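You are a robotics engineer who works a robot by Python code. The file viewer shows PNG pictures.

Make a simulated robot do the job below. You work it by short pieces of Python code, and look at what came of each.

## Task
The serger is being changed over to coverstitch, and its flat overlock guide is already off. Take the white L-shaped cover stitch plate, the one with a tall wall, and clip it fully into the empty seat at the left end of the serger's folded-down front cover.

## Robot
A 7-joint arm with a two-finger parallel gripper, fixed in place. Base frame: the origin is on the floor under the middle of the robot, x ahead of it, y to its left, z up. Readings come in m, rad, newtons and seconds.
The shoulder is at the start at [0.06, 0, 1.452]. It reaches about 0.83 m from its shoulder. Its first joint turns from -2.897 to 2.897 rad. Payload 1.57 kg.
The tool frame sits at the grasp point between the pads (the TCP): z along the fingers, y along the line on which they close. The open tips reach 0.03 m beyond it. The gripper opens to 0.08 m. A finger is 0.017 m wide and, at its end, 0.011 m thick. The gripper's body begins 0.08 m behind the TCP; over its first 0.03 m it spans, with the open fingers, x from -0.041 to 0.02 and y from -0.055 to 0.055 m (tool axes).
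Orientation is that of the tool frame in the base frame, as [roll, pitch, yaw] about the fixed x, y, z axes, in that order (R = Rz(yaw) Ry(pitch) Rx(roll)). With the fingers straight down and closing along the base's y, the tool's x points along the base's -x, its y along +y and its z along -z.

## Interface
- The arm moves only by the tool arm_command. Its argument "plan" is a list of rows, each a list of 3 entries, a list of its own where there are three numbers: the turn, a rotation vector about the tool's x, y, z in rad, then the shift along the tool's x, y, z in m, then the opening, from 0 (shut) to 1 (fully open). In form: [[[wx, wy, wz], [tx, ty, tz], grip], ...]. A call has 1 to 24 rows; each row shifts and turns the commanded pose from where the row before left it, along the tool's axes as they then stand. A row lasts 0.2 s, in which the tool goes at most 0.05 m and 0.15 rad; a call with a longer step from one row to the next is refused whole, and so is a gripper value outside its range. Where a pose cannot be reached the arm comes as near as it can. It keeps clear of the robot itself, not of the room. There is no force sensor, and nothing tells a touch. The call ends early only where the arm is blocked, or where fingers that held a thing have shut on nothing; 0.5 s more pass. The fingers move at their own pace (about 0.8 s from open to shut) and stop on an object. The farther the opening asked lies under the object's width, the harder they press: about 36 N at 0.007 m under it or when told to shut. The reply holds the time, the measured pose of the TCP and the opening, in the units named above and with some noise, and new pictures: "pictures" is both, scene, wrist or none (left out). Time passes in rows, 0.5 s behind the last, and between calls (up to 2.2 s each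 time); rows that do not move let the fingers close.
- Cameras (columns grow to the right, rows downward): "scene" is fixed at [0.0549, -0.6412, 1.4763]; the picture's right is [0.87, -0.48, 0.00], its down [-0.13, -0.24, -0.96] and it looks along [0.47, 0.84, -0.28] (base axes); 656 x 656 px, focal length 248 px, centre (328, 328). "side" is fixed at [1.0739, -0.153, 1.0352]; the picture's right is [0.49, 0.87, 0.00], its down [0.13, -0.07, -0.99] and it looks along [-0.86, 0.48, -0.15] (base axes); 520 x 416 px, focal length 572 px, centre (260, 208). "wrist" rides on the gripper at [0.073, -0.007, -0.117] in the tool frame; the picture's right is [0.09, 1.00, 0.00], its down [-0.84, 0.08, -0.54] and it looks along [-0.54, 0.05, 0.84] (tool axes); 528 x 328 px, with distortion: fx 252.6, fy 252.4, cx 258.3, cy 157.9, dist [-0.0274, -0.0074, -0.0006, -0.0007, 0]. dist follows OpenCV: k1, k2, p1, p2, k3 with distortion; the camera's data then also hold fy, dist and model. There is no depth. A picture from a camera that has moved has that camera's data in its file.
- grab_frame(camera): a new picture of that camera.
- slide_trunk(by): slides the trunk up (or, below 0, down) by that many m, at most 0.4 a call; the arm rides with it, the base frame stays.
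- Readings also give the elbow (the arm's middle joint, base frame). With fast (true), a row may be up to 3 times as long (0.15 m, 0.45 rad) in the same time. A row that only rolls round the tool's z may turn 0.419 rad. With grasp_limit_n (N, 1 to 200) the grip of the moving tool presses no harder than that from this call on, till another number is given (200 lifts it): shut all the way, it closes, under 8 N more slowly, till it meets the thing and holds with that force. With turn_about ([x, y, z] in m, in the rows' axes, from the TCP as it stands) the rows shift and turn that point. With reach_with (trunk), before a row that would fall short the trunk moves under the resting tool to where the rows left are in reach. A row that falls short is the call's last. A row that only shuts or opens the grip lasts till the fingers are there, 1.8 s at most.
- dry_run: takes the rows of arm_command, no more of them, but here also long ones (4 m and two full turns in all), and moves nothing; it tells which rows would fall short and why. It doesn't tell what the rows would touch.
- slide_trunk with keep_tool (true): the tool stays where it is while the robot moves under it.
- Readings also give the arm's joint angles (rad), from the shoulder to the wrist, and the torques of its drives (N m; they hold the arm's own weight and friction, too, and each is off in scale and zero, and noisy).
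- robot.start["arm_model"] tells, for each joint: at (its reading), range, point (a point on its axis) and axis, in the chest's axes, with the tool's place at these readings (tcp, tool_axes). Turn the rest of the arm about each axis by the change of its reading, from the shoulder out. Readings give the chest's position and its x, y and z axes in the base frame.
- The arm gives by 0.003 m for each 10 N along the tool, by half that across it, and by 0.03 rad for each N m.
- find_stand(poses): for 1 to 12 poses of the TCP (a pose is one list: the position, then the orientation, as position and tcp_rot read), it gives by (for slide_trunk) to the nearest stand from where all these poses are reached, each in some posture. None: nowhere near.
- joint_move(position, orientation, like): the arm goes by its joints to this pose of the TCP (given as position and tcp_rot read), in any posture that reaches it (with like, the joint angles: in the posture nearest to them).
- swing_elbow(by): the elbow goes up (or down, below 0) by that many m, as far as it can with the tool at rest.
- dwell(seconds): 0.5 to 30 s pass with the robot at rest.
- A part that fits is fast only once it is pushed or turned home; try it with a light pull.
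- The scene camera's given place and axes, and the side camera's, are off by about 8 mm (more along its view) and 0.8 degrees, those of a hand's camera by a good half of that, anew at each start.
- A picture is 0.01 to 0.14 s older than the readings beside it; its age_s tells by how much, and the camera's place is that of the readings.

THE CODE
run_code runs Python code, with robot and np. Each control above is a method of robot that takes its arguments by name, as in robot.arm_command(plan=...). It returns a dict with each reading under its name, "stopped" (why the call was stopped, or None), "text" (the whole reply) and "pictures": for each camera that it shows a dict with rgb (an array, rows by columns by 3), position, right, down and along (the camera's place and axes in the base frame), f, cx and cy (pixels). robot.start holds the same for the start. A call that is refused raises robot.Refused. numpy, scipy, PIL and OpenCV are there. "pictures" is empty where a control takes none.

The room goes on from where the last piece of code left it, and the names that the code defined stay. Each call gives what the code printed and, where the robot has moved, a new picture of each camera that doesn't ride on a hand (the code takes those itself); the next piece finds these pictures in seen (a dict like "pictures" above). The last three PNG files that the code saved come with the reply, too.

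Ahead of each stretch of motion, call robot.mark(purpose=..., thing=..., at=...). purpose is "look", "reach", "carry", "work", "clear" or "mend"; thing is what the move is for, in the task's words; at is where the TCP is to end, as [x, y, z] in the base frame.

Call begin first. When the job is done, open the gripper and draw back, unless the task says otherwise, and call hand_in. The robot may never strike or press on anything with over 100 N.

Request:
begin()

```text
The code runs in /workdir/runs/start0.
clock: 0.0
position: [0.2503, 0.3371, 1.0436]
tcp_rot: [3.141, 0.001, 3.14]
gripper_width: 0.08
joint angles: [-1.08, 0.25, 0.03, 1.761, -0.009, -2.009, 1.049]
joint torques: [0.14, 10.33, -1.33, 3.67, -0.05, -0.08, 0.01]
elbow: [0.1091, 0.0912, 1.1679]
trunk travel left (down, up): [-0.827, 0.163]
chest position: [-0.0006, -0.0002, 1.4521]
chest axes: [[1.0, 0.0, 0.0], [0.0, 1.0, 0.0], [0.0, 0.0, 1.0]]
at 0 s; pictures: scene, side
```

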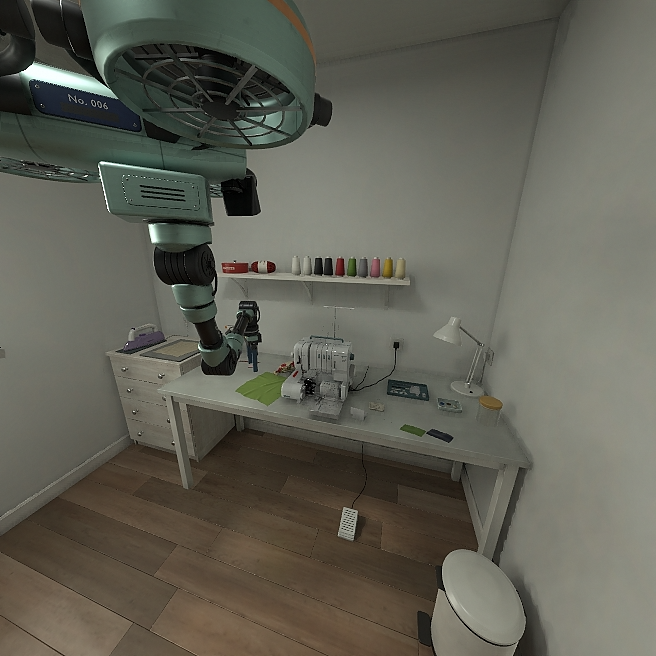

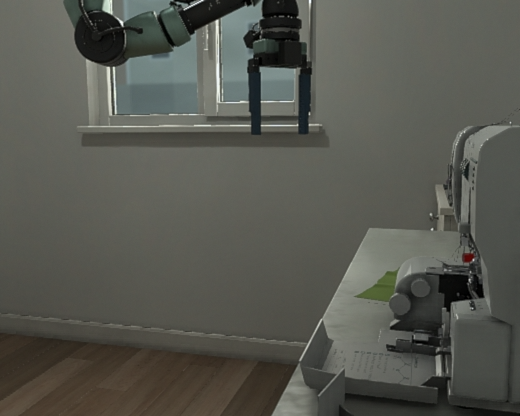

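```python
import numpy as np, cv2
from PIL import Image
print(robot.start.keys())
print(robot.start['text'])
print(robot.start['arm_model'])
P={}
for c in ['scene','side','wrist']:
    r=robot.grab_frame(camera=c)
    P[c]=r['pictures'][c]
    print(c,{k:v for k,v in P[c].items() if k!='rgb'})
def crop(im,x0,y0,x1,y1,s,name):
    Image.fromarray(im[y0:y1,x0:x1]).resize(((x1-x0)*s,(y1-y0)*s),Image.BICUBIC).save(name)
crop(P['scene']['rgb'],260,320,460,450,6,'a.png')
crop(P['side']['rgb'],260,220,520,416,4,'b.png')
crop(P['wrist']['rgb'],0,0,528,328,2,'c.png')
```

```text
dict_keys(['stopped', 'text', 'clock', 'position', 'tcp_rot', 'gripper_width', 'joint angles', 'joint torques', 'elbow', 'trunk travel left (down, up)', 'chest position', 'chest axes', 'pictures', 'arm_model'])
clock: 0.0
position: [0.2503, 0.3371, 1.0436]
tcp_rot: [3.141, 0.001, 3.14]
gripper_width: 0.08
joint angles: [-1.08, 0.25, 0.03, 1.761, -0.009, -2.009, 1.049]
joint torques: [0.14, 10.33, -1.33, 3.67, -0.05, -0.08, 0.01]
elbow: [0.1091, 0.0912, 1.1679]
trunk travel left (down, up): [-0.827, 0.163]
chest position: [-0.0006, -0.0002, 1.4521]
chest axes: [[1.0, 0.0, 0.0], [0.0, 1.0, 0.0], [0.0, 0.0, 1.0]]
{'at': [-1.08071, 0.24906, 0.0295, 1.76051, -0.00803, -2.00957, 1.04842], 'range': [[-2.86234, 2.86234], [-1.15192, 2.16421], [-2.56563, 2.56563], [0.03491, 2.56563], [-2.86234, 2.86234], [-2.00713, 2.00713], [-3.00197, 3.00197]], 'point': [[0.06, 0.0, 0.09], [0.06, 0.0, 0.0], [0.0704, 0.0196, -0.0872], [0.1094, 0.0907, -0.2833], [0.1589, 0.1773, -0.2699], [0.251, 0.3373, -0.1832], [0.251, 0.3373, -0.2532]], 'axis': [[0.0, 0.0, -1.0], [0.8823, -0.4708, 0.0], [0.1161, 0.2175, -0.9691], [0.8684, -0.4958, -0.0073], [0.4515, 0.7846, 0.4249], [0.8667, -0.4987, 0.0], [0.0, 0.0, -1.0]], 'slides': [False,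 False, False, False, False, False, False], 'tcp': [0.251, 0.3373, -0.4082], 'tool_axes': [[-1.0, -0.0001, 0.0], [-0.0001, 1.0, 0.0], [0.0, 0.0, -1.0]]}
scene {'position': array([ 0.0549, -0.6412,  1.4763]), 'right': array([ 0.8746, -0.4848,  0.    ]), 'down': array([-0.1337, -0.2413, -0.9612]), 'along': array([ 0.466 ,  0.8407, -0.2759]), 'f': 247.6, 'cx': 328.0, 'cy': 328.0, 'age_s': 0.02}
side {'position': array([ 1.0739, -0.153 ,  1.0352]), 'right': array([0.4871, 0.8734, 0.    ]), 'down': array([ 0.1308, -0.073 , -0.9887]), 'along': array([-0.8635,  0.4816, -0.1498]), 'f': 571.5, 'cx': 260.0, 'cy': 208.0, 'age_s': 0.029}
wrist {'position': array([0.1782, 0.3312, 1.1614]), 'right': array([-0.0916,  0.9958,  0.0012]), 'down': array([0.8374, 0.0764, 0.5412]), 'along': array([ 0.5388,  0.0506, -0.8409]), 'f': 252.6, 'cx': 258.3, 'cy': 157.9, 'fy': 252.4, 'dist': array([-0.0274, -0.0074, -0.0006, -0.0007,  0.    ]), 'model': 'radial', 'age_s': 0.035}
at 0 s; pictures: a.png, b.png, c.png
```

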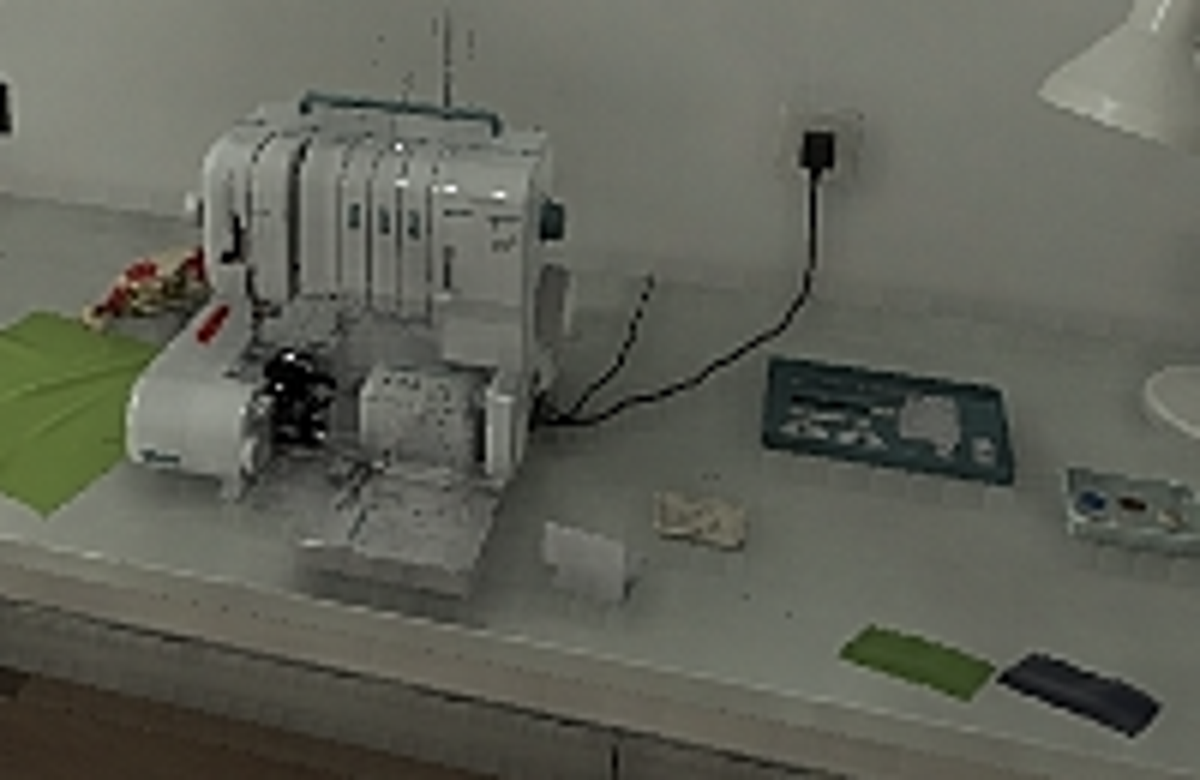

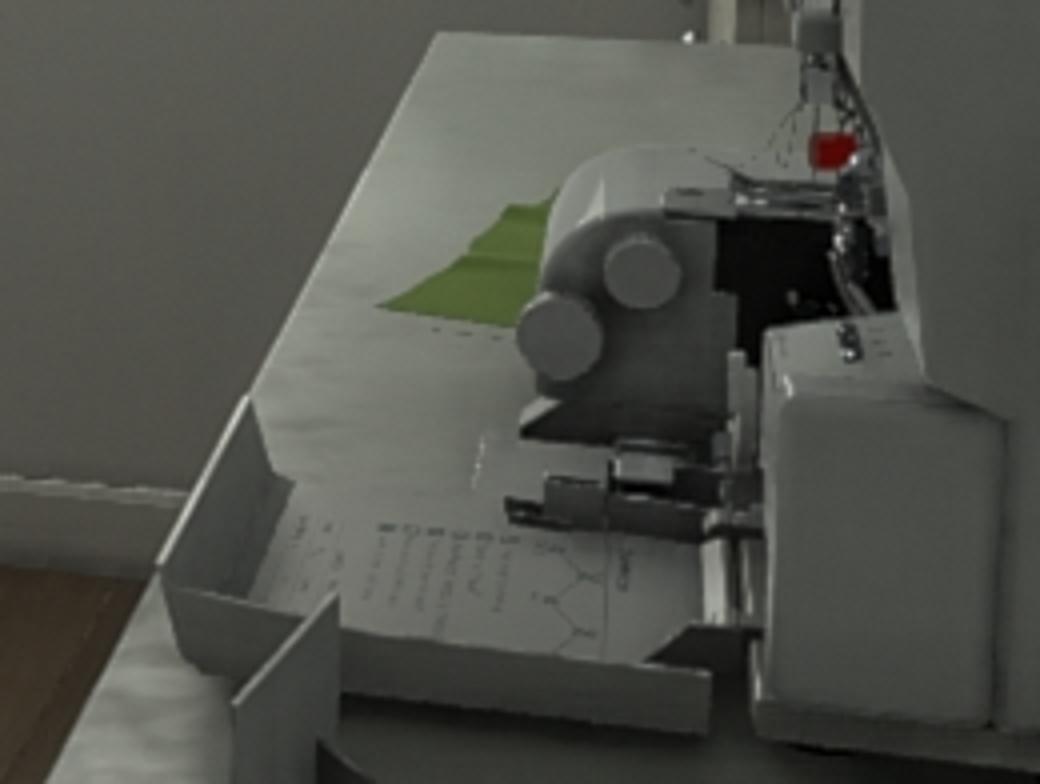

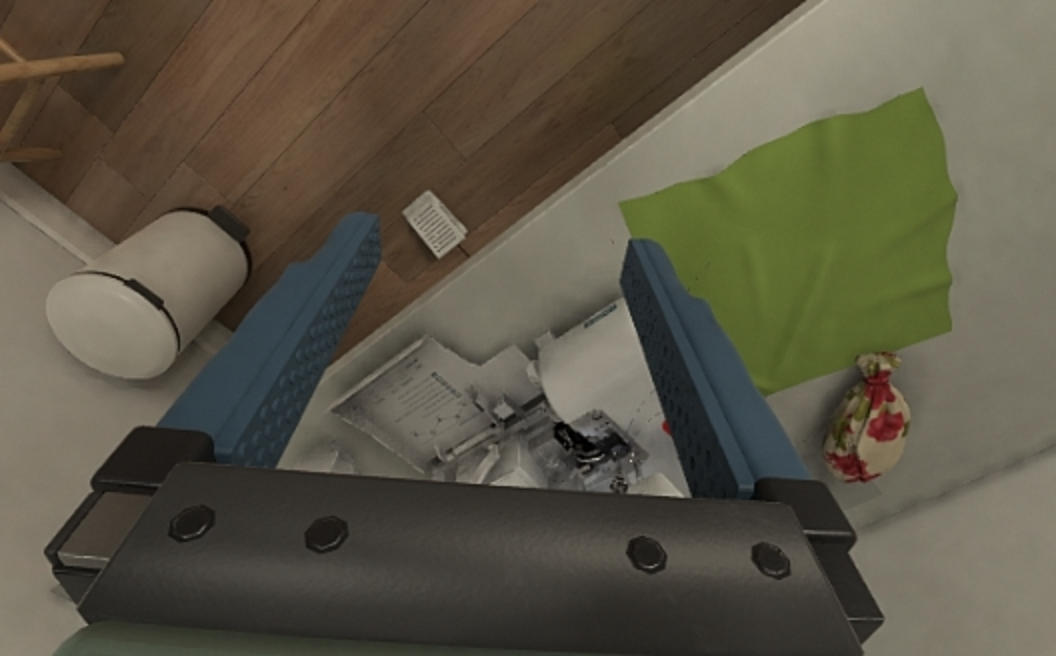

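```python
from scipy.spatial.transform import Rotation as Rot
def avg(c,n=8):
    ims=[];
    for i in range(n):
        p=robot.grab_frame(camera=c)['pictures'][c]; ims.append(p['rgb'].astype(float))
    p=dict(p); p['rgb']=np.clip(np.mean(ims,0),0,255).astype(np.uint8); p['f32']=np.mean(ims,0); return p
def ray(p,u,v):
    if 'dist' in p:
        K=np.array([[p['f'],0,p['cx']],[0,p['fy'],p['cy']],[0,0,1]])
        x,y=cv2.undistortPoints(np.array([[[u,v]]],float),K,np.array(p['dist']))[0,0]
    else: x,y=(u-p['cx'])/p['f'],(v-p['cy'])/p['f']
    d=x*np.array(p['right'])+y*np.array(p['down'])+np.array(p['along']); return np.array(p['position']),d/np.linalg.norm(d)
def proj(p,X):
    X=np.atleast_2d(np.array(X,float)); d=X-np.array(p['position'])
    c=np.stack([d@p['right'],d@p['down'],d@p['along']],1)
    if 'dist' in p:
        K=np.array([[p['f'],0,p['cx']],[0,p['fy'],p['cy']],[0,0,1]])
        return cv2.projectPoints(c,np.zeros(3),np.zeros(3),K,np.array(p['dist']))[0][:,0]
    return np.stack([p['cx']+p['f']*c[:,0]/c[:,2],p['cy']+p['f']*c[:,1]/c[:,2]],1)
def onz(p,u,v,z):
    o,d=ray(p,u,v); return o+d*(z-o[2])/d[2]
def tri(obs):
    A=np.zeros((3,3));b=np.zeros(3)
    for p,u,v in obs:
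        o,d=ray(p,u,v); M=np.eye(3)-np.outer(d,d); A+=M;b+=M@o
    X=np.linalg.solve(A,b); return X,[np.round(proj(p,X)[0]-[u,v],1) for p,u,v in obs]
def zoom(p,x0,y0,x1,y1,s,name,lo=None,hi=None,grid=10,pts=None):
    im=(p['f32'] if 'f32' in p else p['rgb'].astype(float))[y0:y1,x0:x1]
    if lo is None: lo=np.percentile(im,0.5)
    if hi is None: hi=np.percentile(im,99.7)
    im=np.clip((im-lo)/(hi-lo),0,1)*255
    im=cv2.resize(im.astype(np.float32),None,fx=s,fy=s,interpolation=cv2.INTER_CUBIC)
    im=np.ascontiguousarray(np.clip(im,0,255).astype(np.uint8))
    if grid:
        for x in range((x0//grid+1)*grid,x1,grid):
            X=int((x-x0+.5)*s); cv2.line(im,(X,0),(X,8),(255,255,0),1); cv2.putText(im,str(x),(X-12,20),0,0.38,(255,255,0),1)
        for y in range((y0//grid+1)*grid,y1,grid):
            Y=int((y-y0+.5)*s); cv2.line(im,(0,Y),(8,Y),(255,255,0),1); cv2.putText(im,str(y),(10,Y+4),0,0.38,(255,255,0),1)
    if pts is not None:
        for u,v in pts: cv2.circle(im,(int((u-x0+.5)*s),int((v-y0+.5)*s)),3,(255,0,0),1)
    Image.fromarray(im).save(name)
np.set_printoptions(precision=4,suppress=True)
S0=avg('scene');D0=avg('side');W0=avg('wrist')
zoom(S0,295,380,385,430,13,'a.png')
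zoom(D0,290,300,470,416,7,'b.png')
zoom(W0,140,155,300,250,8,'c.png')
```

```text
at 0 s; pictures: a.png, b.png, c.png
```

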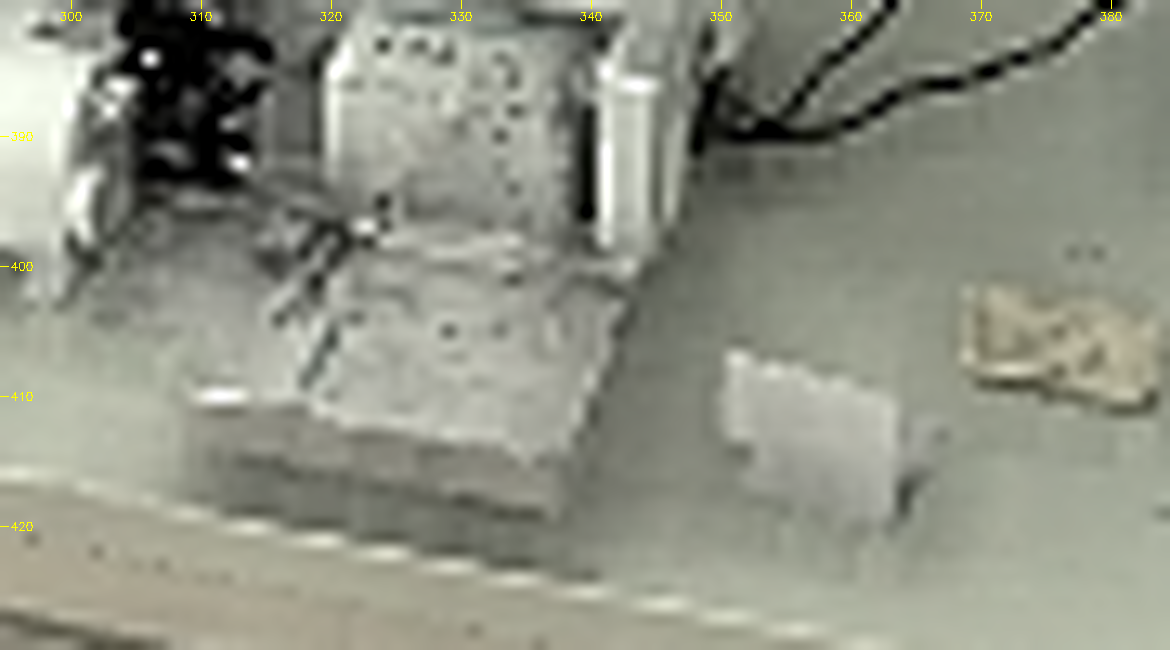

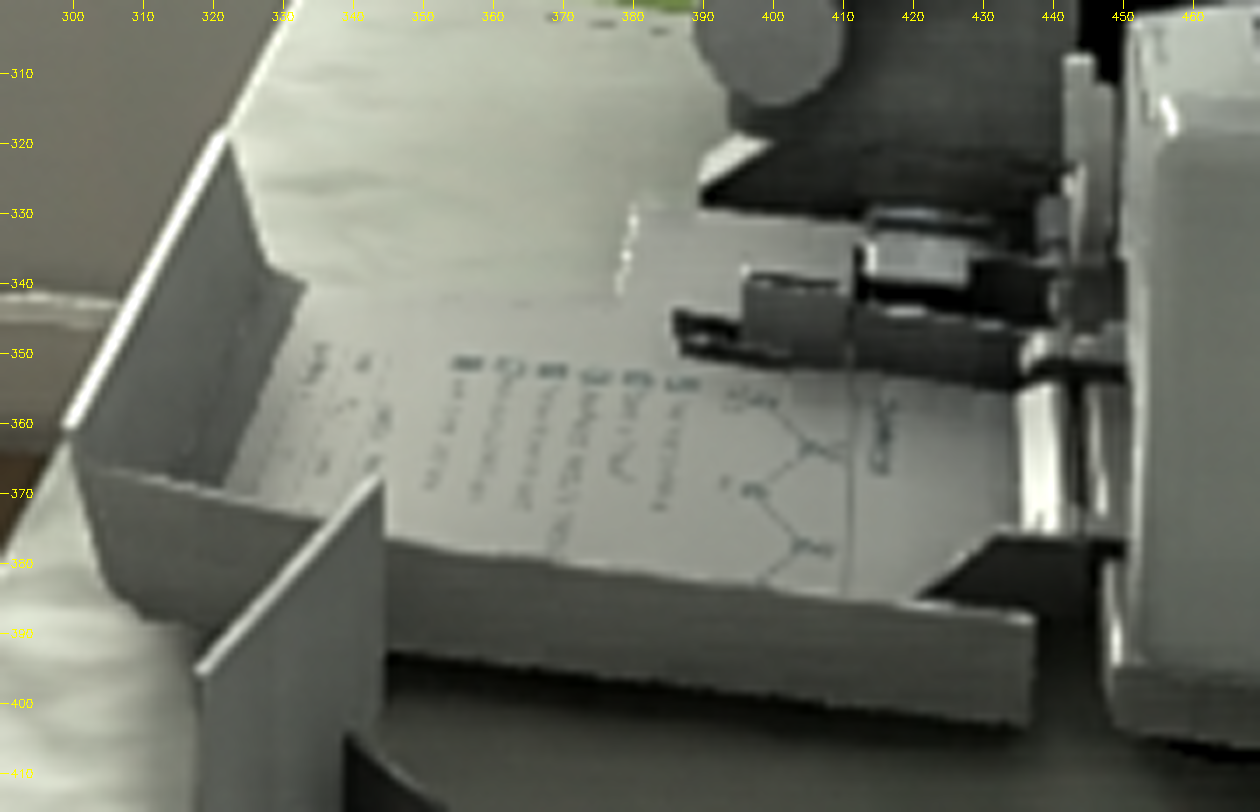

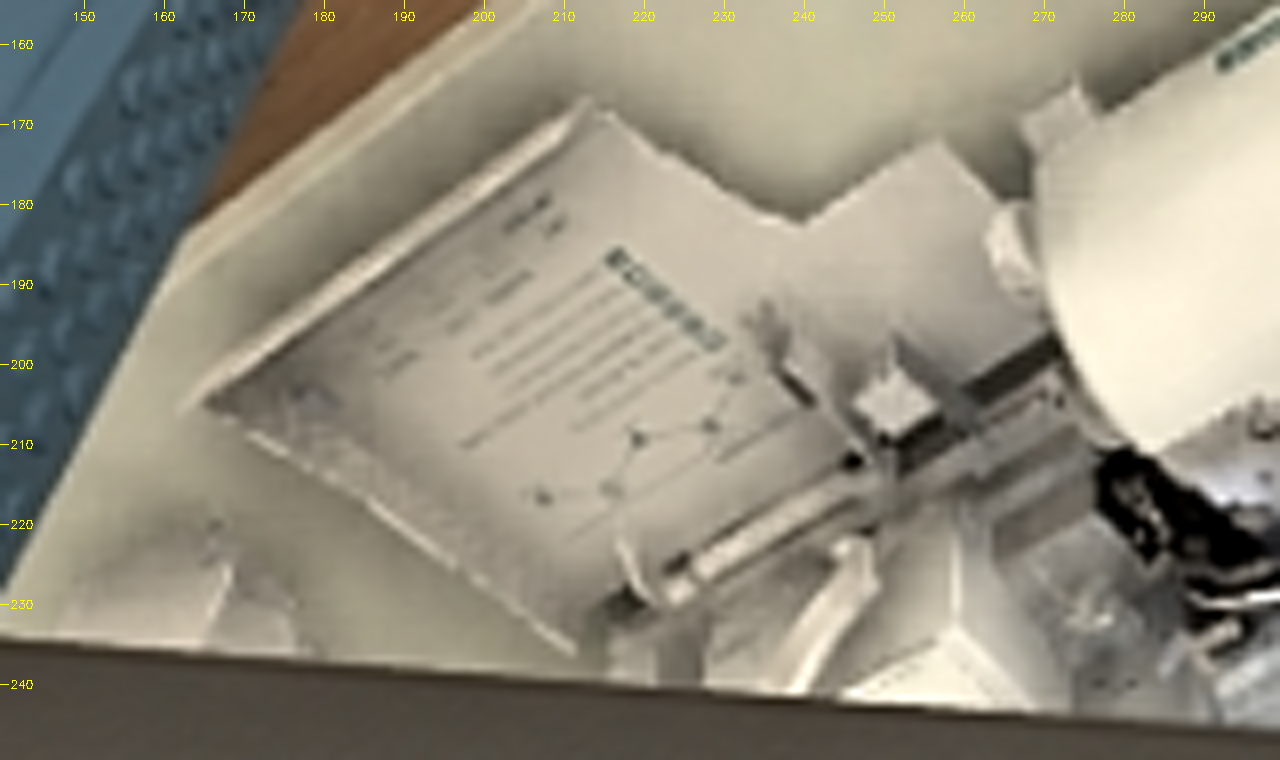

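```python
print(tri([(D0,322,318),(W0,213,167),(S0,309.5,410)]))
print(tri([(D0,299.5,361),(W0,162,205.5),(S0,336,414.5)]))
print('plate',tri([(D0,344,368),(S0,350.5,406.5)]))
print('plate',tri([(D0,344,368),(S0,350.5,406.5),(W0,168.5,225)]))
print(tri([(D0,318,395),(S0,363.5,410)]))
print('notch',tri([(D0,378,342),(W0,240,182.5)]))
print('notch2',tri([(D0,380,329),(W0,256.5,172)]))
print('rear right',tri([(D0,437,388),(W0,211,236)]))
print('cloth',tri([(D0,354,296.5),(W0,309.5,101),(S0,267.5,405.5)]))
zoom(S0,340,360,470,450,9,'a.png')
```

```text
(array([0.4638, 0.279 , 0.7772]), [array([-2.8, -3.8]), array([3.5, 5.4]), array([-0.4,  2.6])])
(array([0.5591, 0.1796, 0.7807]), [array([ -4.2, -10.8]), array([5.8, 1.6]), array([1.5, 2.9])])
plate (array([0.6393, 0.1911, 0.7956]), [array([ 4. , -6.5]), array([0.5, 1.6])])
plate (array([0.6286, 0.1856, 0.7902]), [array([-6.9, -4.2]), array([-0.8,  3.9]), array([4.1, 8.6])])
(array([0.6744, 0.1357, 0.7968]), [array([ 5.3, -8.4]), array([0.7, 1.9])])
notch (array([0.5162, 0.3293, 0.7437]), [array([-5.1,  1.8]), array([2.5, 2.3])])
notch2 (array([0.4842, 0.3611, 0.7454]), [array([-4.5,  1.7]), array([2.4, 2.2])])
rear right (array([0.6745, 0.2697, 0.7597]), [array([-7.8,  3.4]), array([2.5, 2.7])])
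cloth (array([0.3215, 0.4451, 0.7484]), [array([-3.2, -6.1]), array([7.2, 1.4]), array([1.8, 2.9])])
at 0 s; pictures: a.png
```

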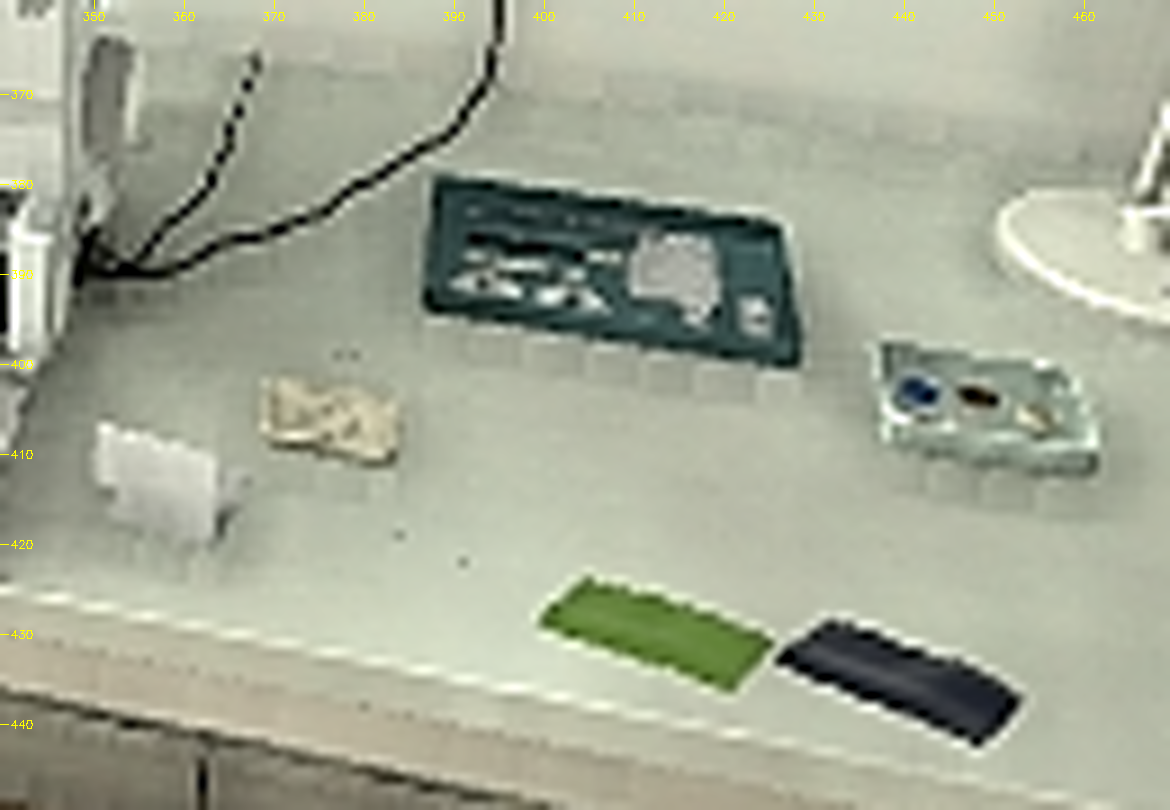

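```python
def Rtool(yaw_deg,tilt_deg=0,roll_deg=0):
    # yaw: heading of machine-right (= -tool x); tilt: fingers lean towards -tool x
    R0=np.array([[-1,0,0],[0,1,0],[0,0,-1.]])
    return Rot.from_euler('z',yaw_deg,degrees=True).as_matrix()@R0@Rot.from_euler('x',roll_deg,degrees=True).as_matrix()@Rot.from_euler('y',-tilt_deg,degrees=True).as_matrix()
def rpy(R): return Rot.from_matrix(R).as_euler('xyz')
def Rof(r): return Rot.from_euler('xyz',r['tcp_rot']).as_matrix()
print(Rtool(-45,20))
for tilt in [0,10,20,30]:
    for pos,yaw in [([0.65,0.16,0.785],-57),([0.46,0.30,0.79],-45)]:
        r=robot.find_stand(poses=[list(pos)+list(rpy(Rtool(yaw,tilt)))])
        print(tilt,pos,r['text'])
r=robot.dry_run(plan=[[[0,0,0.8],[-0.1,0,0],1]])
print(r)
# table edge direction
for z in [0.72,0.74]:
    a=onz(W0,163,183,z);b=onz(W0,405,1,z);print(a,b,np.degrees(np.arctan2(*(a-b)[[1,0]])))
    a=onz(S0,527,462,z);b=onz(S0,158,389,z);print(a,b,np.degrees(np.arctan2(*(a-b)[[1,0]])))
    a=onz(D0,272,415,z);b=onz(D0,369,228.5,z);print(a,b,np.degrees(np.arctan2(*(a-b)[[1,0]])))
```

```text
[[-0.6645  0.7071  0.2418]
 [ 0.6645  0.7071 -0.2418]
 [-0.342   0.     -0.9397]]
0 [0.65, 0.16, 0.785] by: None
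0 [0.46, 0.3, 0.79] by: -0.4
10 [0.65, 0.16, 0.785] by: None
10 [0.46, 0.3, 0.79] by: -0.4
20 [0.65, 0.16, 0.785] by: None
20 [0.46, 0.3, 0.79] by: -0.4
30 [0.65, 0.16, 0.785] by: None
30 [0.46, 0.3, 0.79] by: -0.4
{'stopped': None, 'text': 'every row is in reach', 'every row is in reach': '', 'pictures': {}}
[0.5467 0.1524 0.72  ] [0.1598 0.5531 0.72  ] -46.00281924692677
[ 1.0967 -0.3368  0.72  ] [-0.1921  1.0022  0.72  ] -46.09572324078043
[0.5738 0.1408 0.72  ] [-0.2292  0.9453  0.72  ] -45.05464813127775
[0.53   0.1605 0.74  ] [0.1606 0.543  0.74  ] -46.00281924692678
[ 1.0691 -0.3448  0.74  ] [-0.1855  0.9588  0.74  ] -46.09572324078044
[0.6055 0.1222 0.74  ] [-0.1465  0.8756  0.74  ] -45.05464813127775
at 0 s; pictures: scene, side
```

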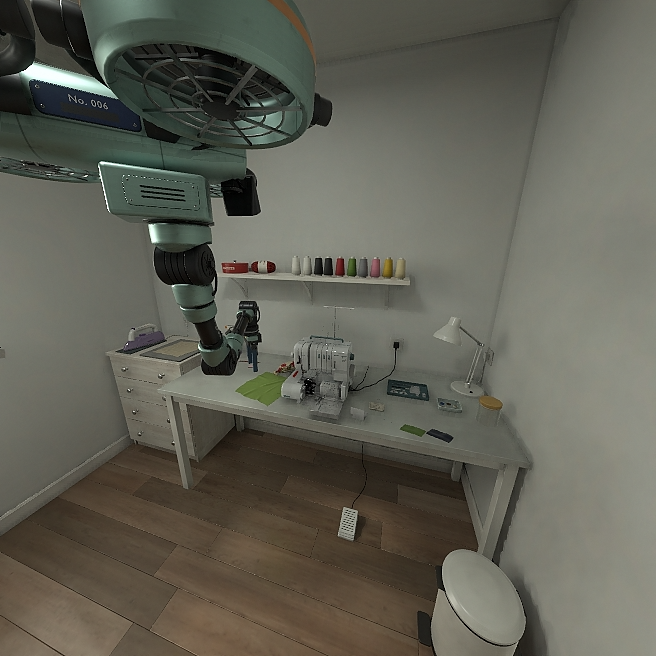

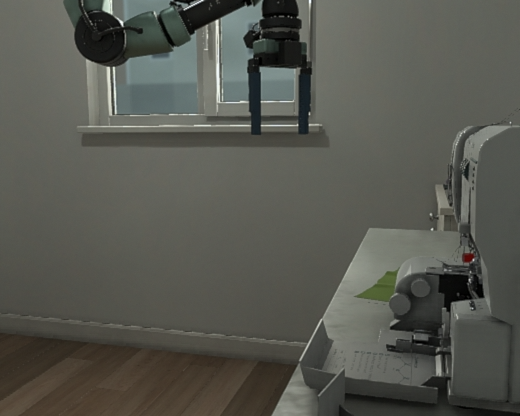

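```python
AM=robot.start['arm_model']
def fk(q,chest=(0,0,1.452),allp=False):
    T=np.eye(4); pts=[]
    for i in range(7):
        a=np.array(AM['axis'][i]);a/=np.linalg.norm(a);p=np.array(AM['point'][i])
        pts.append(T[:3,:3]@p+T[:3,3]+chest)
        R=Rot.from_rotvec(a*(q[i]-AM['at'][i])).as_matrix(); M=np.eye(4);M[:3,:3]=R;M[:3,3]=p-R@p; T=T@M
    pos=T[:3,:3]@AM['tcp']+T[:3,3]+chest; R=T[:3,:3]@np.array(AM['tool_axes']).T
    return (pos,R,pts) if allp else (pos,R)
from scipy.optimize import least_squares
lo,hi=np.array(AM['range']).T
def ik(pos,R,cz,q0=None):
    q0=np.clip(np.array(AM['at'] if q0 is None else q0),lo+1e-3,hi-1e-3)
    def f(q):
        p,Rr=fk(q,(0,0,cz)); return np.r_[p-pos,0.2*Rot.from_matrix(Rr@R.T).as_rotvec(),1e-4*(q-q0)]
    s=least_squares(f,q0,bounds=(lo,hi)); return s.x,np.linalg.norm(s.fun[:6])
for tilt in [0,15,30,45]:
    for pos in [[0.65,0.16,0.785],[0.63,0.16,0.785],[0.61,0.16,0.785]]:
        R=Rtool(-57,tilt); w=np.array(pos)-0.225*R[:,2]
        print(tilt,pos,round(np.hypot(w[0]-.06,w[1]),3),robot.find_stand(poses=[list(pos)+list(rpy(R))])['text'], ik(pos,R,1.03))
# where the fingers appear
for c,p in [('scene',S0),('side',D0),('wrist',W0)]:
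    t=np.array(robot.start['position'])
    print(c,proj(p,[t+[0,0.0455,-0.03],t+[0,-0.0455,-0.03]]))
zoom(D0,230,20,330,150,7,'a.png');zoom(S0,225,295,285,385,10,'b.png')
```

```text
0 [0.65, 0.16, 0.785] 0.611 by: None (array([-0.2394,  1.4403, -0.2554,  0.2011,  0.2532, -1.6136,  1.2847]), np.float64(0.005736080050723337))
0 [0.63, 0.16, 0.785] 0.592 by: None (array([-0.3116,  1.2508,  0.1336,  0.5769, -0.131 , -1.8231,  1.2312]), np.float64(4.835725994675492e-07))
0 [0.61, 0.16, 0.785] 0.573 by: None (array([-0.3522,  1.1247,  0.1715,  0.8327, -0.1663, -1.947 ,  1.2107]), np.float64(2.3402153551787344e-07))
15 [0.65, 0.16, 0.785] 0.596 by: None (array([-0.3586,  1.2792,  0.0026,  0.4901, -0.2604, -1.7067,  1.3088]), np.float64(6.678724935660858e-07))
15 [0.63, 0.16, 0.785] 0.577 by: None (array([-0.3889,  1.134 ,  0.0496,  0.7783, -0.3127, -1.8428,  1.2662]), np.float64(2.663830494067846e-07))
15 [0.61, 0.16, 0.785] 0.559 by: -0.4 (array([-0.4178,  1.0396,  0.0748,  0.9654, -0.3439, -1.9304,  1.2388]), np.float64(1.6964386464678257e-07))
30 [0.65, 0.16, 0.785] 0.587 by: None (array([-0.4202,  1.1692, -0.09  ,  0.6347, -0.442 , -1.7205,  1.3675]), np.float64(3.9258728917618334e-07))
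30 [0.63, 0.16, 0.785] 0.569 by: -0.5 (array([-0.4412,  1.0555, -0.0537,  0.8555, -0.4898, -1.8183,  1.3192]), np.float64(2.1532318031252453e-07))
30 [0.61, 0.16, 0.785] 0.551 by: -0.4 (array([-0.4648,  0.9705, -0.0307,  1.0191, -0.5249, -1.8905,  1.2839]), np.float64(1.4699839758871946e-07))
45 [0.65, 0.16, 0.785] 0.583 by: None (array([-0.4618,  1.1136, -0.2109,  0.6337, -0.6016, -1.6953,  1.4618]), np.float64(3.8439490191542324e-07))
45 [0.63, 0.16, 0.785] 0.565 by: -0.5 (array([-0.4749,  1.0022, -0.1709,  0.8456, -0.6584, -1.7806,  1.4005]), np.float64(2.1471357700468788e-07))
45 [0.61, 0.16, 0.785] 0.548 by: -0.5 (array([-0.4944,  0.9178, -0.1444,  1.0031, -0.7017, -1.8435,  1.3551]), np.float64(1.4881477180461183e-07))
scene [[253.3497 367.3571]
 [258.5469 375.7804]]
side [[299.1541 134.2557]
 [252.0837 134.8637]]
wrist [[325.7903 134.0596]
 [185.9973 122.5045]]
at 0 s; pictures: scene, side, a.png, b.png
```

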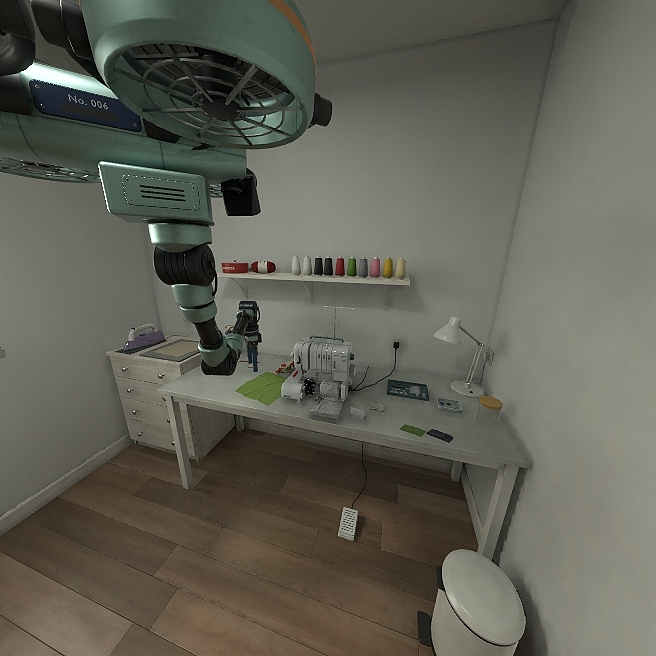

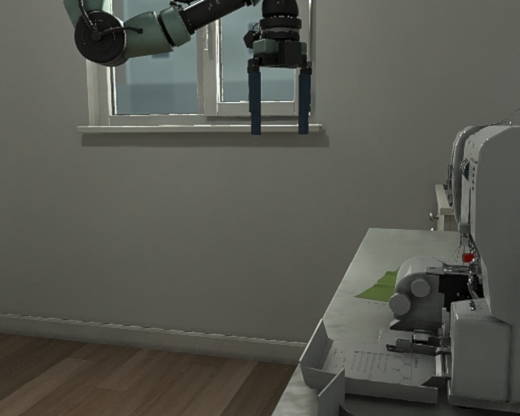

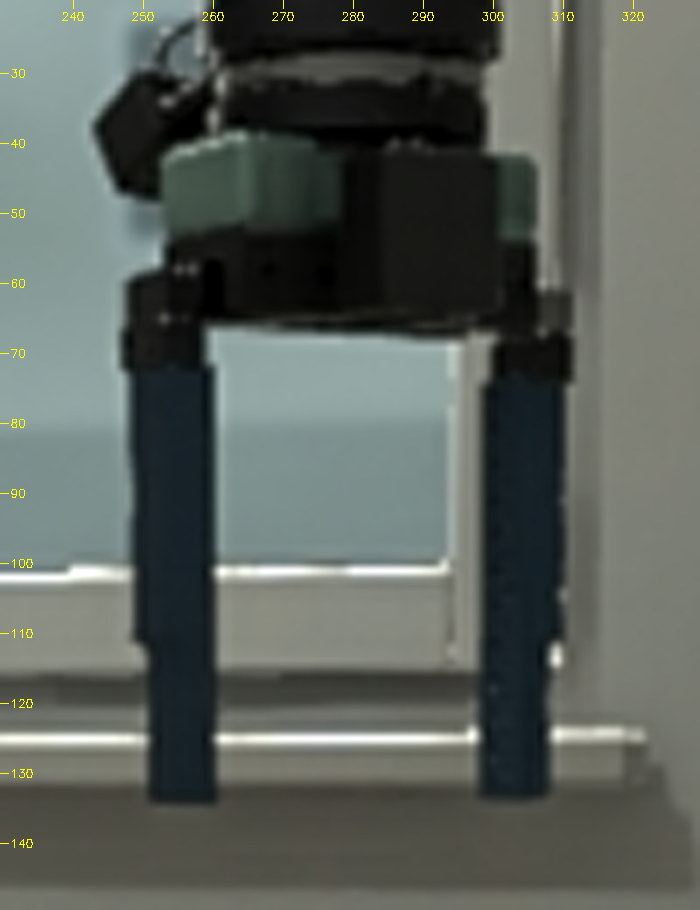

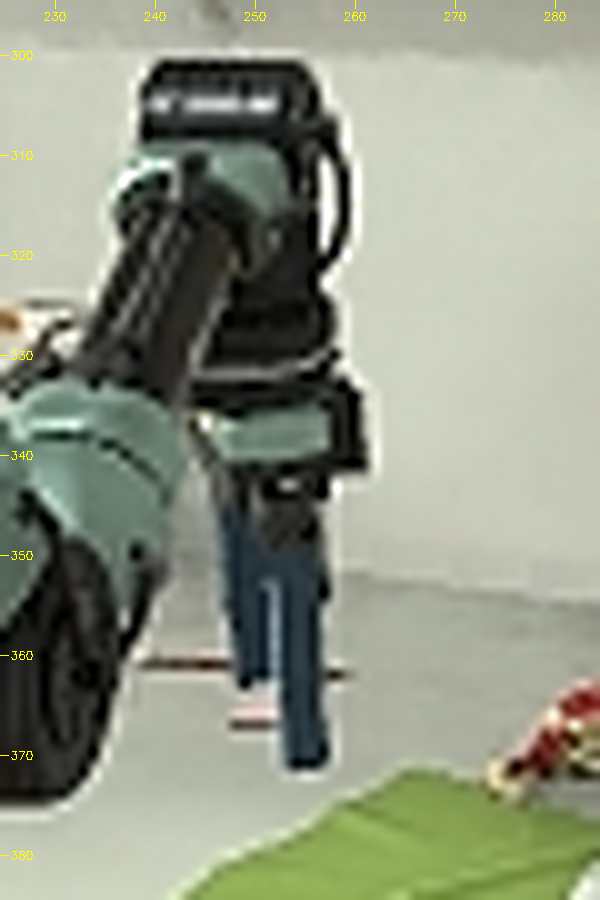

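```python
def rotcam(p,w,t=(0,0,0)):
    q=dict(p); M=np.stack([p['right'],p['down'],p['along']],1); M2=M@Rot.from_rotvec(w).as_matrix()
    q['right'],q['down'],q['along']=M2.T; q['position']=np.array(p['position'])+M@np.array(t); return q
t0=np.array(robot.start['position'])
known=[(t0+[0,0.0455,-0.03],{'S':(250,362.7),'D':(303,133.6)}),(t0+[0,-0.0455,-0.03],{'S':(255.2,371),'D':(255.6,134.2)}),
       (t0+[-0.0085,0.04,-0.03],{'W':(315,119)}),(t0+[-0.0085,-0.04,-0.03],{'W':(188.5,107)})]
free={'fl':{'D':(322,318),'W':(213,167),'S':(309.5,410)},'fr':{'D':(299.5,361),'W':(162,205.5),'S':(336,414.5)},
'pl':{'D':(344,368),'S':(350.5,406.5),'W':(168.5,225)},'pr':{'D':(318,395),'S':(363.5,410)},
'n':{'D':(378,342),'W':(240,182.5)},'n2':{'D':(380,329),'W':(256.5,172)},'rr':{'D':(437,388),'W':(211,236)},
'cloth':{'D':(354,296.5),'W':(309.5,101),'S':(267.5,405.5)},'dial':{'D':(400,304),'W':(264,185),'S':(302,395)},
'tc':{'D':(369,228.5),'S':(158,389)},'blk':{'D':(421,332),'W':(251,205)}}
names=list(free)
X0=np.array([tri([({'D':D0,'W':W0,'S':S0}[c],*uv) for c,uv in free[n].items()])[0] for n in names])
def cams(x): return {'S':rotcam(S0,x[0:3],x[3:6]),'D':rotcam(D0,x[6:9],x[9:12]),'W':rotcam(W0,x[12:15],x[15:18])}
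def f(x):
    C=cams(x);r=[x[:18]/np.repeat([0.01,0.007,0.01,0.007,0.006,0.003],3)]
    for X,o in known:
        for c,uv in o.items(): r.append((proj(C[c],X)[0]-uv)/0.7)
    for X,n in zip(x[18:].reshape(-1,3),names):
        for c,uv in free[n].items(): r.append((proj(C[c],X)[0]-uv)/1.0)
    return np.concatenate(r)
s=least_squares(f,np.r_[np.zeros(18),X0.ravel()],loss='soft_l1')
print(s.x[:18].reshape(6,3)); print(np.round(s.fun[18:],1))
C0=cams(s.x)
rv=np.array([np.cos(np.radians(-46)),np.sin(np.radians(-46)),0]);bv=np.array([-rv[1],rv[0],0])
XX=dict(zip(names,s.x[18:].reshape(-1,3)))
for n,X in XX.items(): print(n,X,np.round([(X-XX['n'])@rv,(X-XX['n'])@bv],4))
```

```text
[[-0.0149  0.0086 -0.0051]
 [ 0.0031  0.0032  0.0017]
 [ 0.0053 -0.0003  0.004 ]
 [-0.0063  0.0058  0.0024]
 [-0.0102  0.0034 -0.0067]
 [ 0.0031  0.0004 -0.0005]]
[ 0.2 -0.1 -0.3 -0.1  0.2  0.   0.3 -0.1 -0.1 -0.3  0.2  0.2  0.3  0.2
 -0.6  0.  -3.3 -0.5  0.2 -0.2 -0.1 -0.6  1.7  0.1 -0.4  0.2 -2.9  0.4
  0.5  4.5  0.  -0.   0.   0.1  0.3 -0.1 -0.4 -0.4  0.4 -0.2 -0.5 -0.5
  0.1 -0.1 -0.2 -0.2  0.3 -0.1 -0.2 -0.3  0.3  0.  -1.5  0.4  3.6  1.4
  0.5 -0.1  0.1 -0.2  0.   0.6 -0.5  0.3  0.8  0.9]
fl [0.4636 0.2752 0.7706] [ 0.0018 -0.0747]
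fr [0.5711 0.169  0.7731] [ 0.1529 -0.0712]
pl [0.6326 0.1815 0.7855] [ 0.1866 -0.0182]
pr [0.6774 0.1189 0.7916] [ 0.2627 -0.0296]
n [0.5162 0.3284 0.7448] [0. 0.]
n2 [0.4837 0.3601 0.7465] [-0.0453 -0.0013]
rr [0.6744 0.2695 0.761 ] [0.1523 0.0729]
cloth [0.3269 0.4388 0.7394] [-0.2109 -0.0594]
dial [0.4925 0.3839 0.7804] [-0.0564  0.0215]
tc [-0.1629  0.8801  0.7391] [-0.8686 -0.1052]
blk [0.5608 0.3585 0.767 ] [0.0094 0.053 ]
at 0 s; pictures: none, as the robot has not moved
```

```python
from scipy.spatial.transform import Slerp
from scipy.interpolate import CubicSpline, PchipInterpolator
cmd={'p':np.array([0.2505,0.3372,1.0437]),'R':Rtool(0),'g':1.0}
LOG=[]
def rows_for(poses,grips):
    p,R=cmd['p'],cmd['R'];rows=[]
    for (p2,R2),g in zip(poses,grips):
        rows.append([Rot.from_matrix(R.T@R2).as_rotvec().tolist(),(R.T@(p2-p)).tolist(),float(g)]);p,R=p2,R2
    return rows
def path(wps,n,g=None):
    ps=np.array([cmd['p']]+[np.array(w[0],float) for w in wps]);Rs=[cmd['R']]+[w[1] for w in wps]
    d=np.r_[0,np.cumsum(np.linalg.norm(np.diff(ps,axis=0),axis=1)+1e-5)];d/=d[-1]
    sp=PchipInterpolator(d,ps);sl=Slerp(d,Rot.from_matrix(Rs))
    t=np.arange(1,n+1)/n; u=np.clip(0.6*(3*t**2-2*t**3)+0.4*t,0,1)
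    g=cmd['g'] if g is None else g
    return [(sp(a),sl(a).as_matrix()) for a in u],[g]*n
def show(r):
    R=Rof(r); print('t',r['clock'],'stopped',r['stopped'],'pos',r['position'],'err mm',np.round((np.array(r['position'])-cmd['p'])*1e3,1),'rot err',np.round(Rot.from_matrix(cmd['R'].T@R).as_rotvec(),3),'w',r['gripper_width'])
    print(' q',r['joint angles'],'tau',r['joint torques'],'chest',r['chest position'],'elbow',r['elbow'])
def run(poses,grips,dry=False,**kw):
    rows=rows_for(poses,grips)
    if dry: print(robot.dry_run(plan=rows)['text']);return
    r=robot.arm_command(plan=rows,**kw); cmd.update(p=poses[-1][0],R=poses[-1][1],g=grips[-1]);LOG.append(r);show(r);return r
def go(wps,n,g=None,**kw): return run(*path(wps,n,g),**kw)
def avg(c,n=8):
    ps=[];rs=[]
    for i in range(n):
        r=robot.grab_frame(camera=c);ps.append(r['pictures'][c]);rs.append(r)
    p=dict(ps[-1]); p['f32']=np.mean([q['rgb'].astype(float) for q in ps],0);p['rgb']=p['f32'].astype(np.uint8)
    for k in ['position','right','down','along']: p[k]=np.mean([q[k] for q in ps],0)
    if 'position' in rs[-1]:
        p['tcp']=np.mean([r['position'] for r in rs],0);p['R']=Rot.from_matrix([Rof(r) for r in rs]).mean().as_matrix()
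    return p
L1=np.array([0.452,0.305,0.86])
go([(L1,Rtool(-40))],12,dry=True)
print(robot.grab_frame(camera='wrist')['text'])
```

```text
would fall short: row 11, 12 (row 11: the arm is stretched; short by 0.006 m and 0.017 rad; the last pose is in reach with the trunk moved by -0.15 m; with reach_with the robot looks for a place from which the rows are in reach)
taken
at 0 s; pictures: scene, side
```

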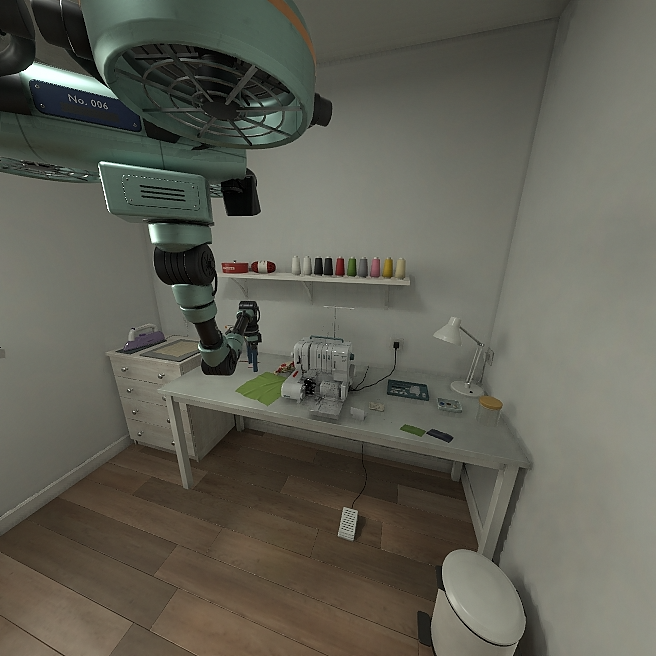

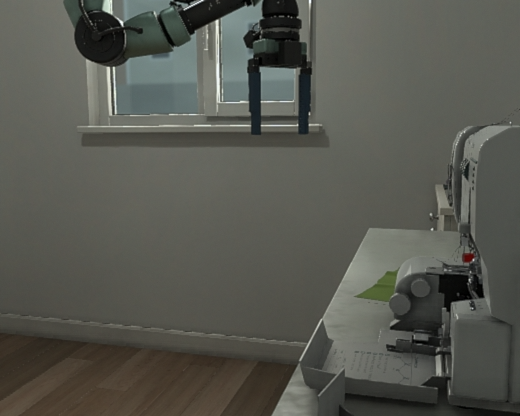

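```python
robot.mark(purpose='reach',thing='cover stitch plate',at=L1.tolist())
r=robot.slide_trunk(by=-0.18); cmd['p']=cmd['p']+[0,0,-0.18]; show(r)
W1=avg('wrist');D1=avg('side');S1=avg('scene');r1=r
go([(L1,Rtool(-40))],10,dry=True)
r2=go([(L1,Rtool(-40))],10)
W2=avg('wrist');D2=avg('side');S2=avg('scene')
zoom(W2,0,0,528,328,2,'a.png',grid=50)
zoom(W2,180,40,420,240,5,'b.png',grid=20)
```

```text
t 2.7 stopped None pos [0.2511, 0.3381, 0.8654] err mm [0.6 0.9 1.7] rot err [-0.001 -0.001  0.002] w 0.08
 q [-1.08, 0.25, 0.03, 1.763, -0.009, -2.011, 1.049] tau [0.14, 9.62, -1.37, 3.49, -0.06, -0.02, 0.01] chest [-0.0002, 0.0008, 1.2733] elbow [0.11, 0.092, 0.9916]
every row is in reach
t 5.1 stopped None pos [0.4526, 0.3073, 0.8614] err mm [0.6 2.3 1.4] rot err [ 0.002 -0.003 -0.002] w 0.08
 q [-0.792, 0.628, 0.215, 1.183, -0.133, -1.799, 1.285] tau [0.16, 15.34, -2.29, 3.79, -0.09, 0.0, -0.02] chest [-0.0002, 0.0007, 1.2733] elbow [0.2065, 0.1375, 1.0455]
at 5 s; pictures: scene, side, a.png, b.png
```

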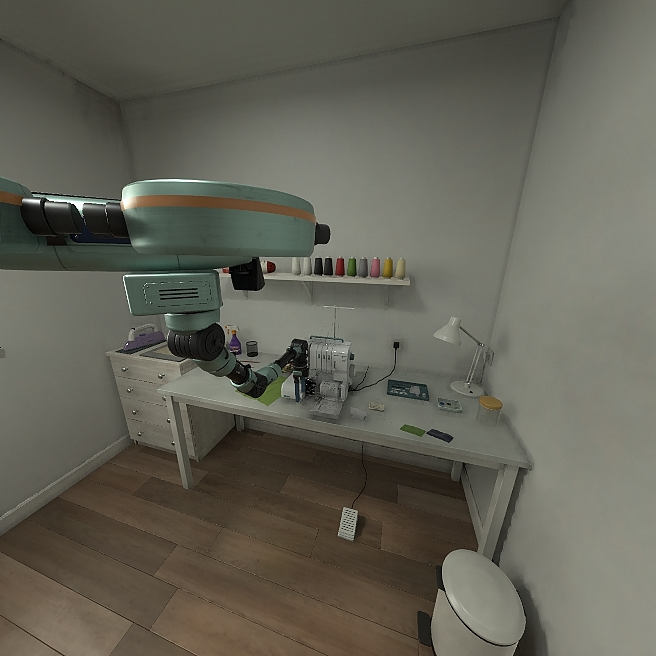

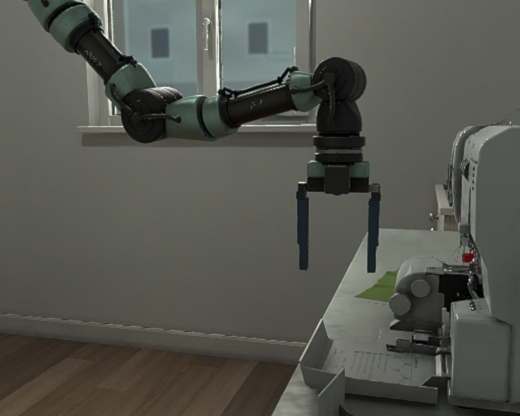

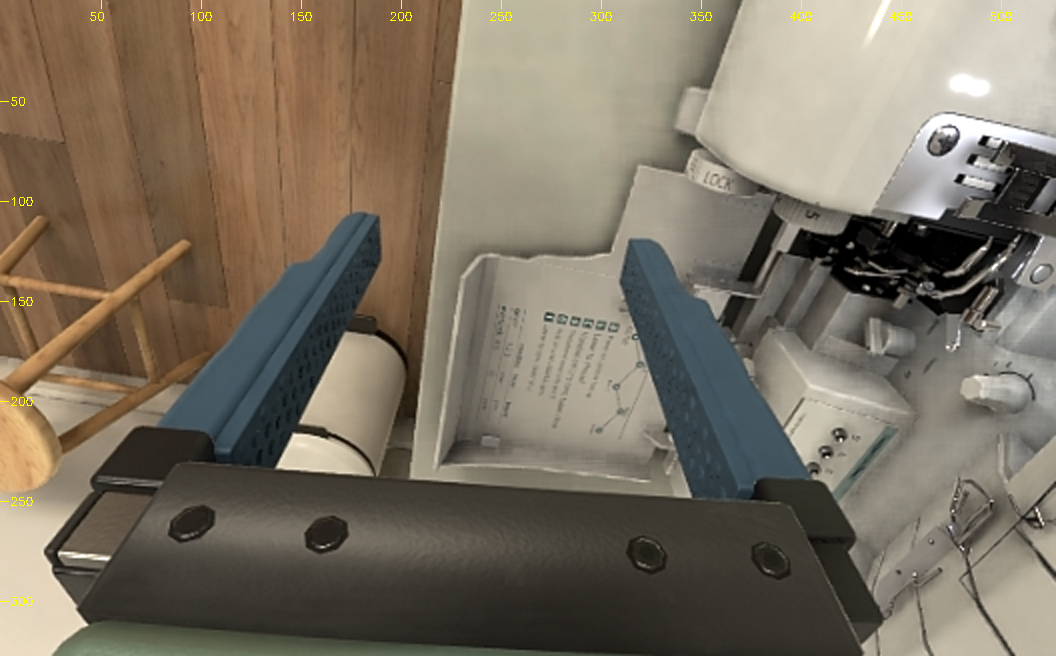

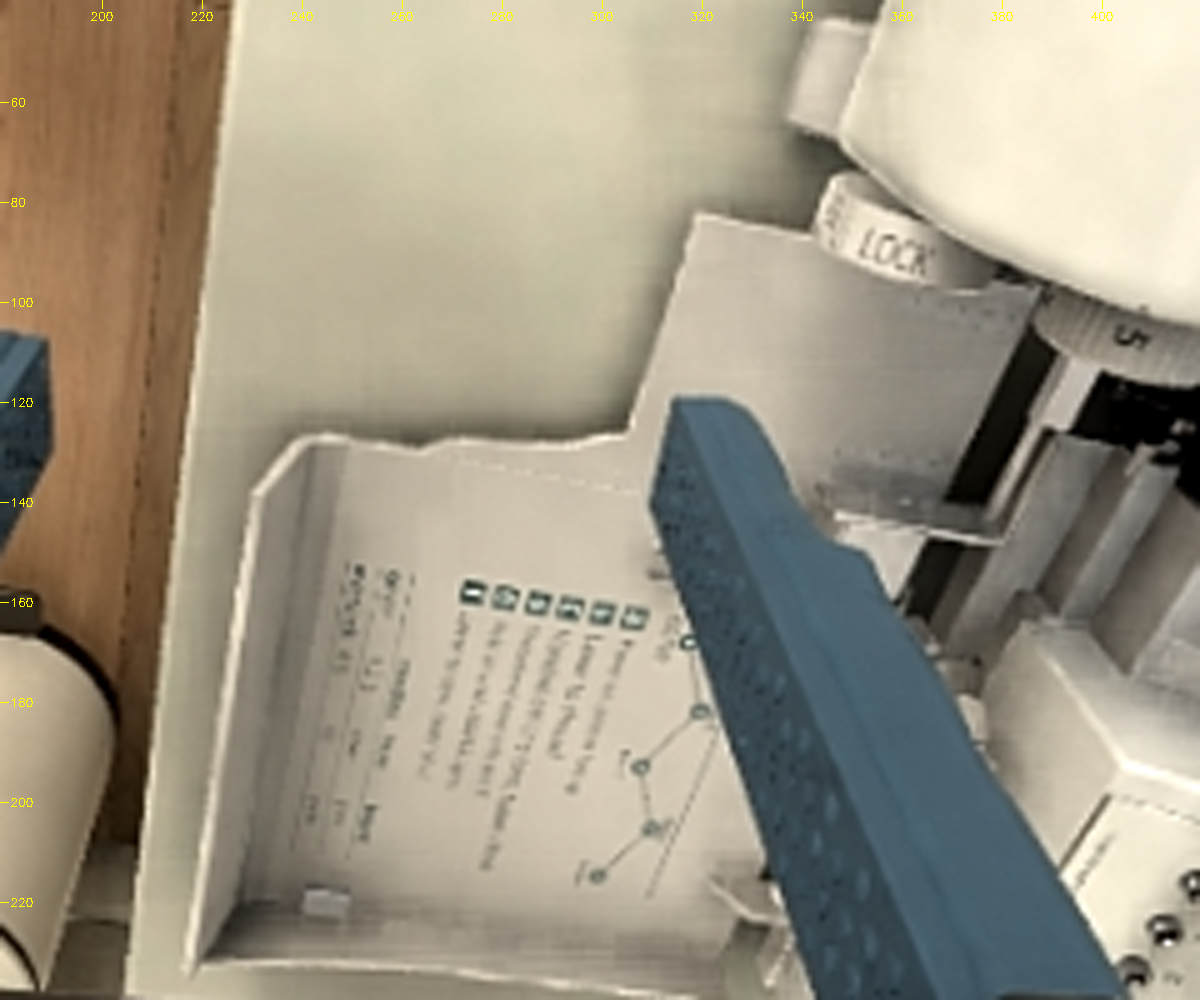

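```python
zoom(W1,0,0,528,328,2,'a.png',grid=50)
zoom(W2,225,105,345,175,10,'b.png',lo=110,hi=230)
D2=avg('side',24)
zoom(D2,370,320,445,365,16,'c.png')
print({k:v for k,v in W2.items() if k not in('rgb','f32')})
```

```text
{'position': array([0.3922, 0.3481, 0.9791]), 'right': array([ 0.5678,  0.8232, -0.0008]), 'down': array([ 0.6904, -0.4757,  0.545 ]), 'along': array([ 0.4482, -0.31  , -0.8385]), 'f': 252.6, 'cx': 258.3, 'cy': 157.9, 'fy': 252.4, 'dist': array([-0.0274, -0.0074, -0.0006, -0.0007,  0.    ]), 'model': 'radial', 'age_s': 0.018}
at 5 s; pictures: a.png, b.png, c.png
```

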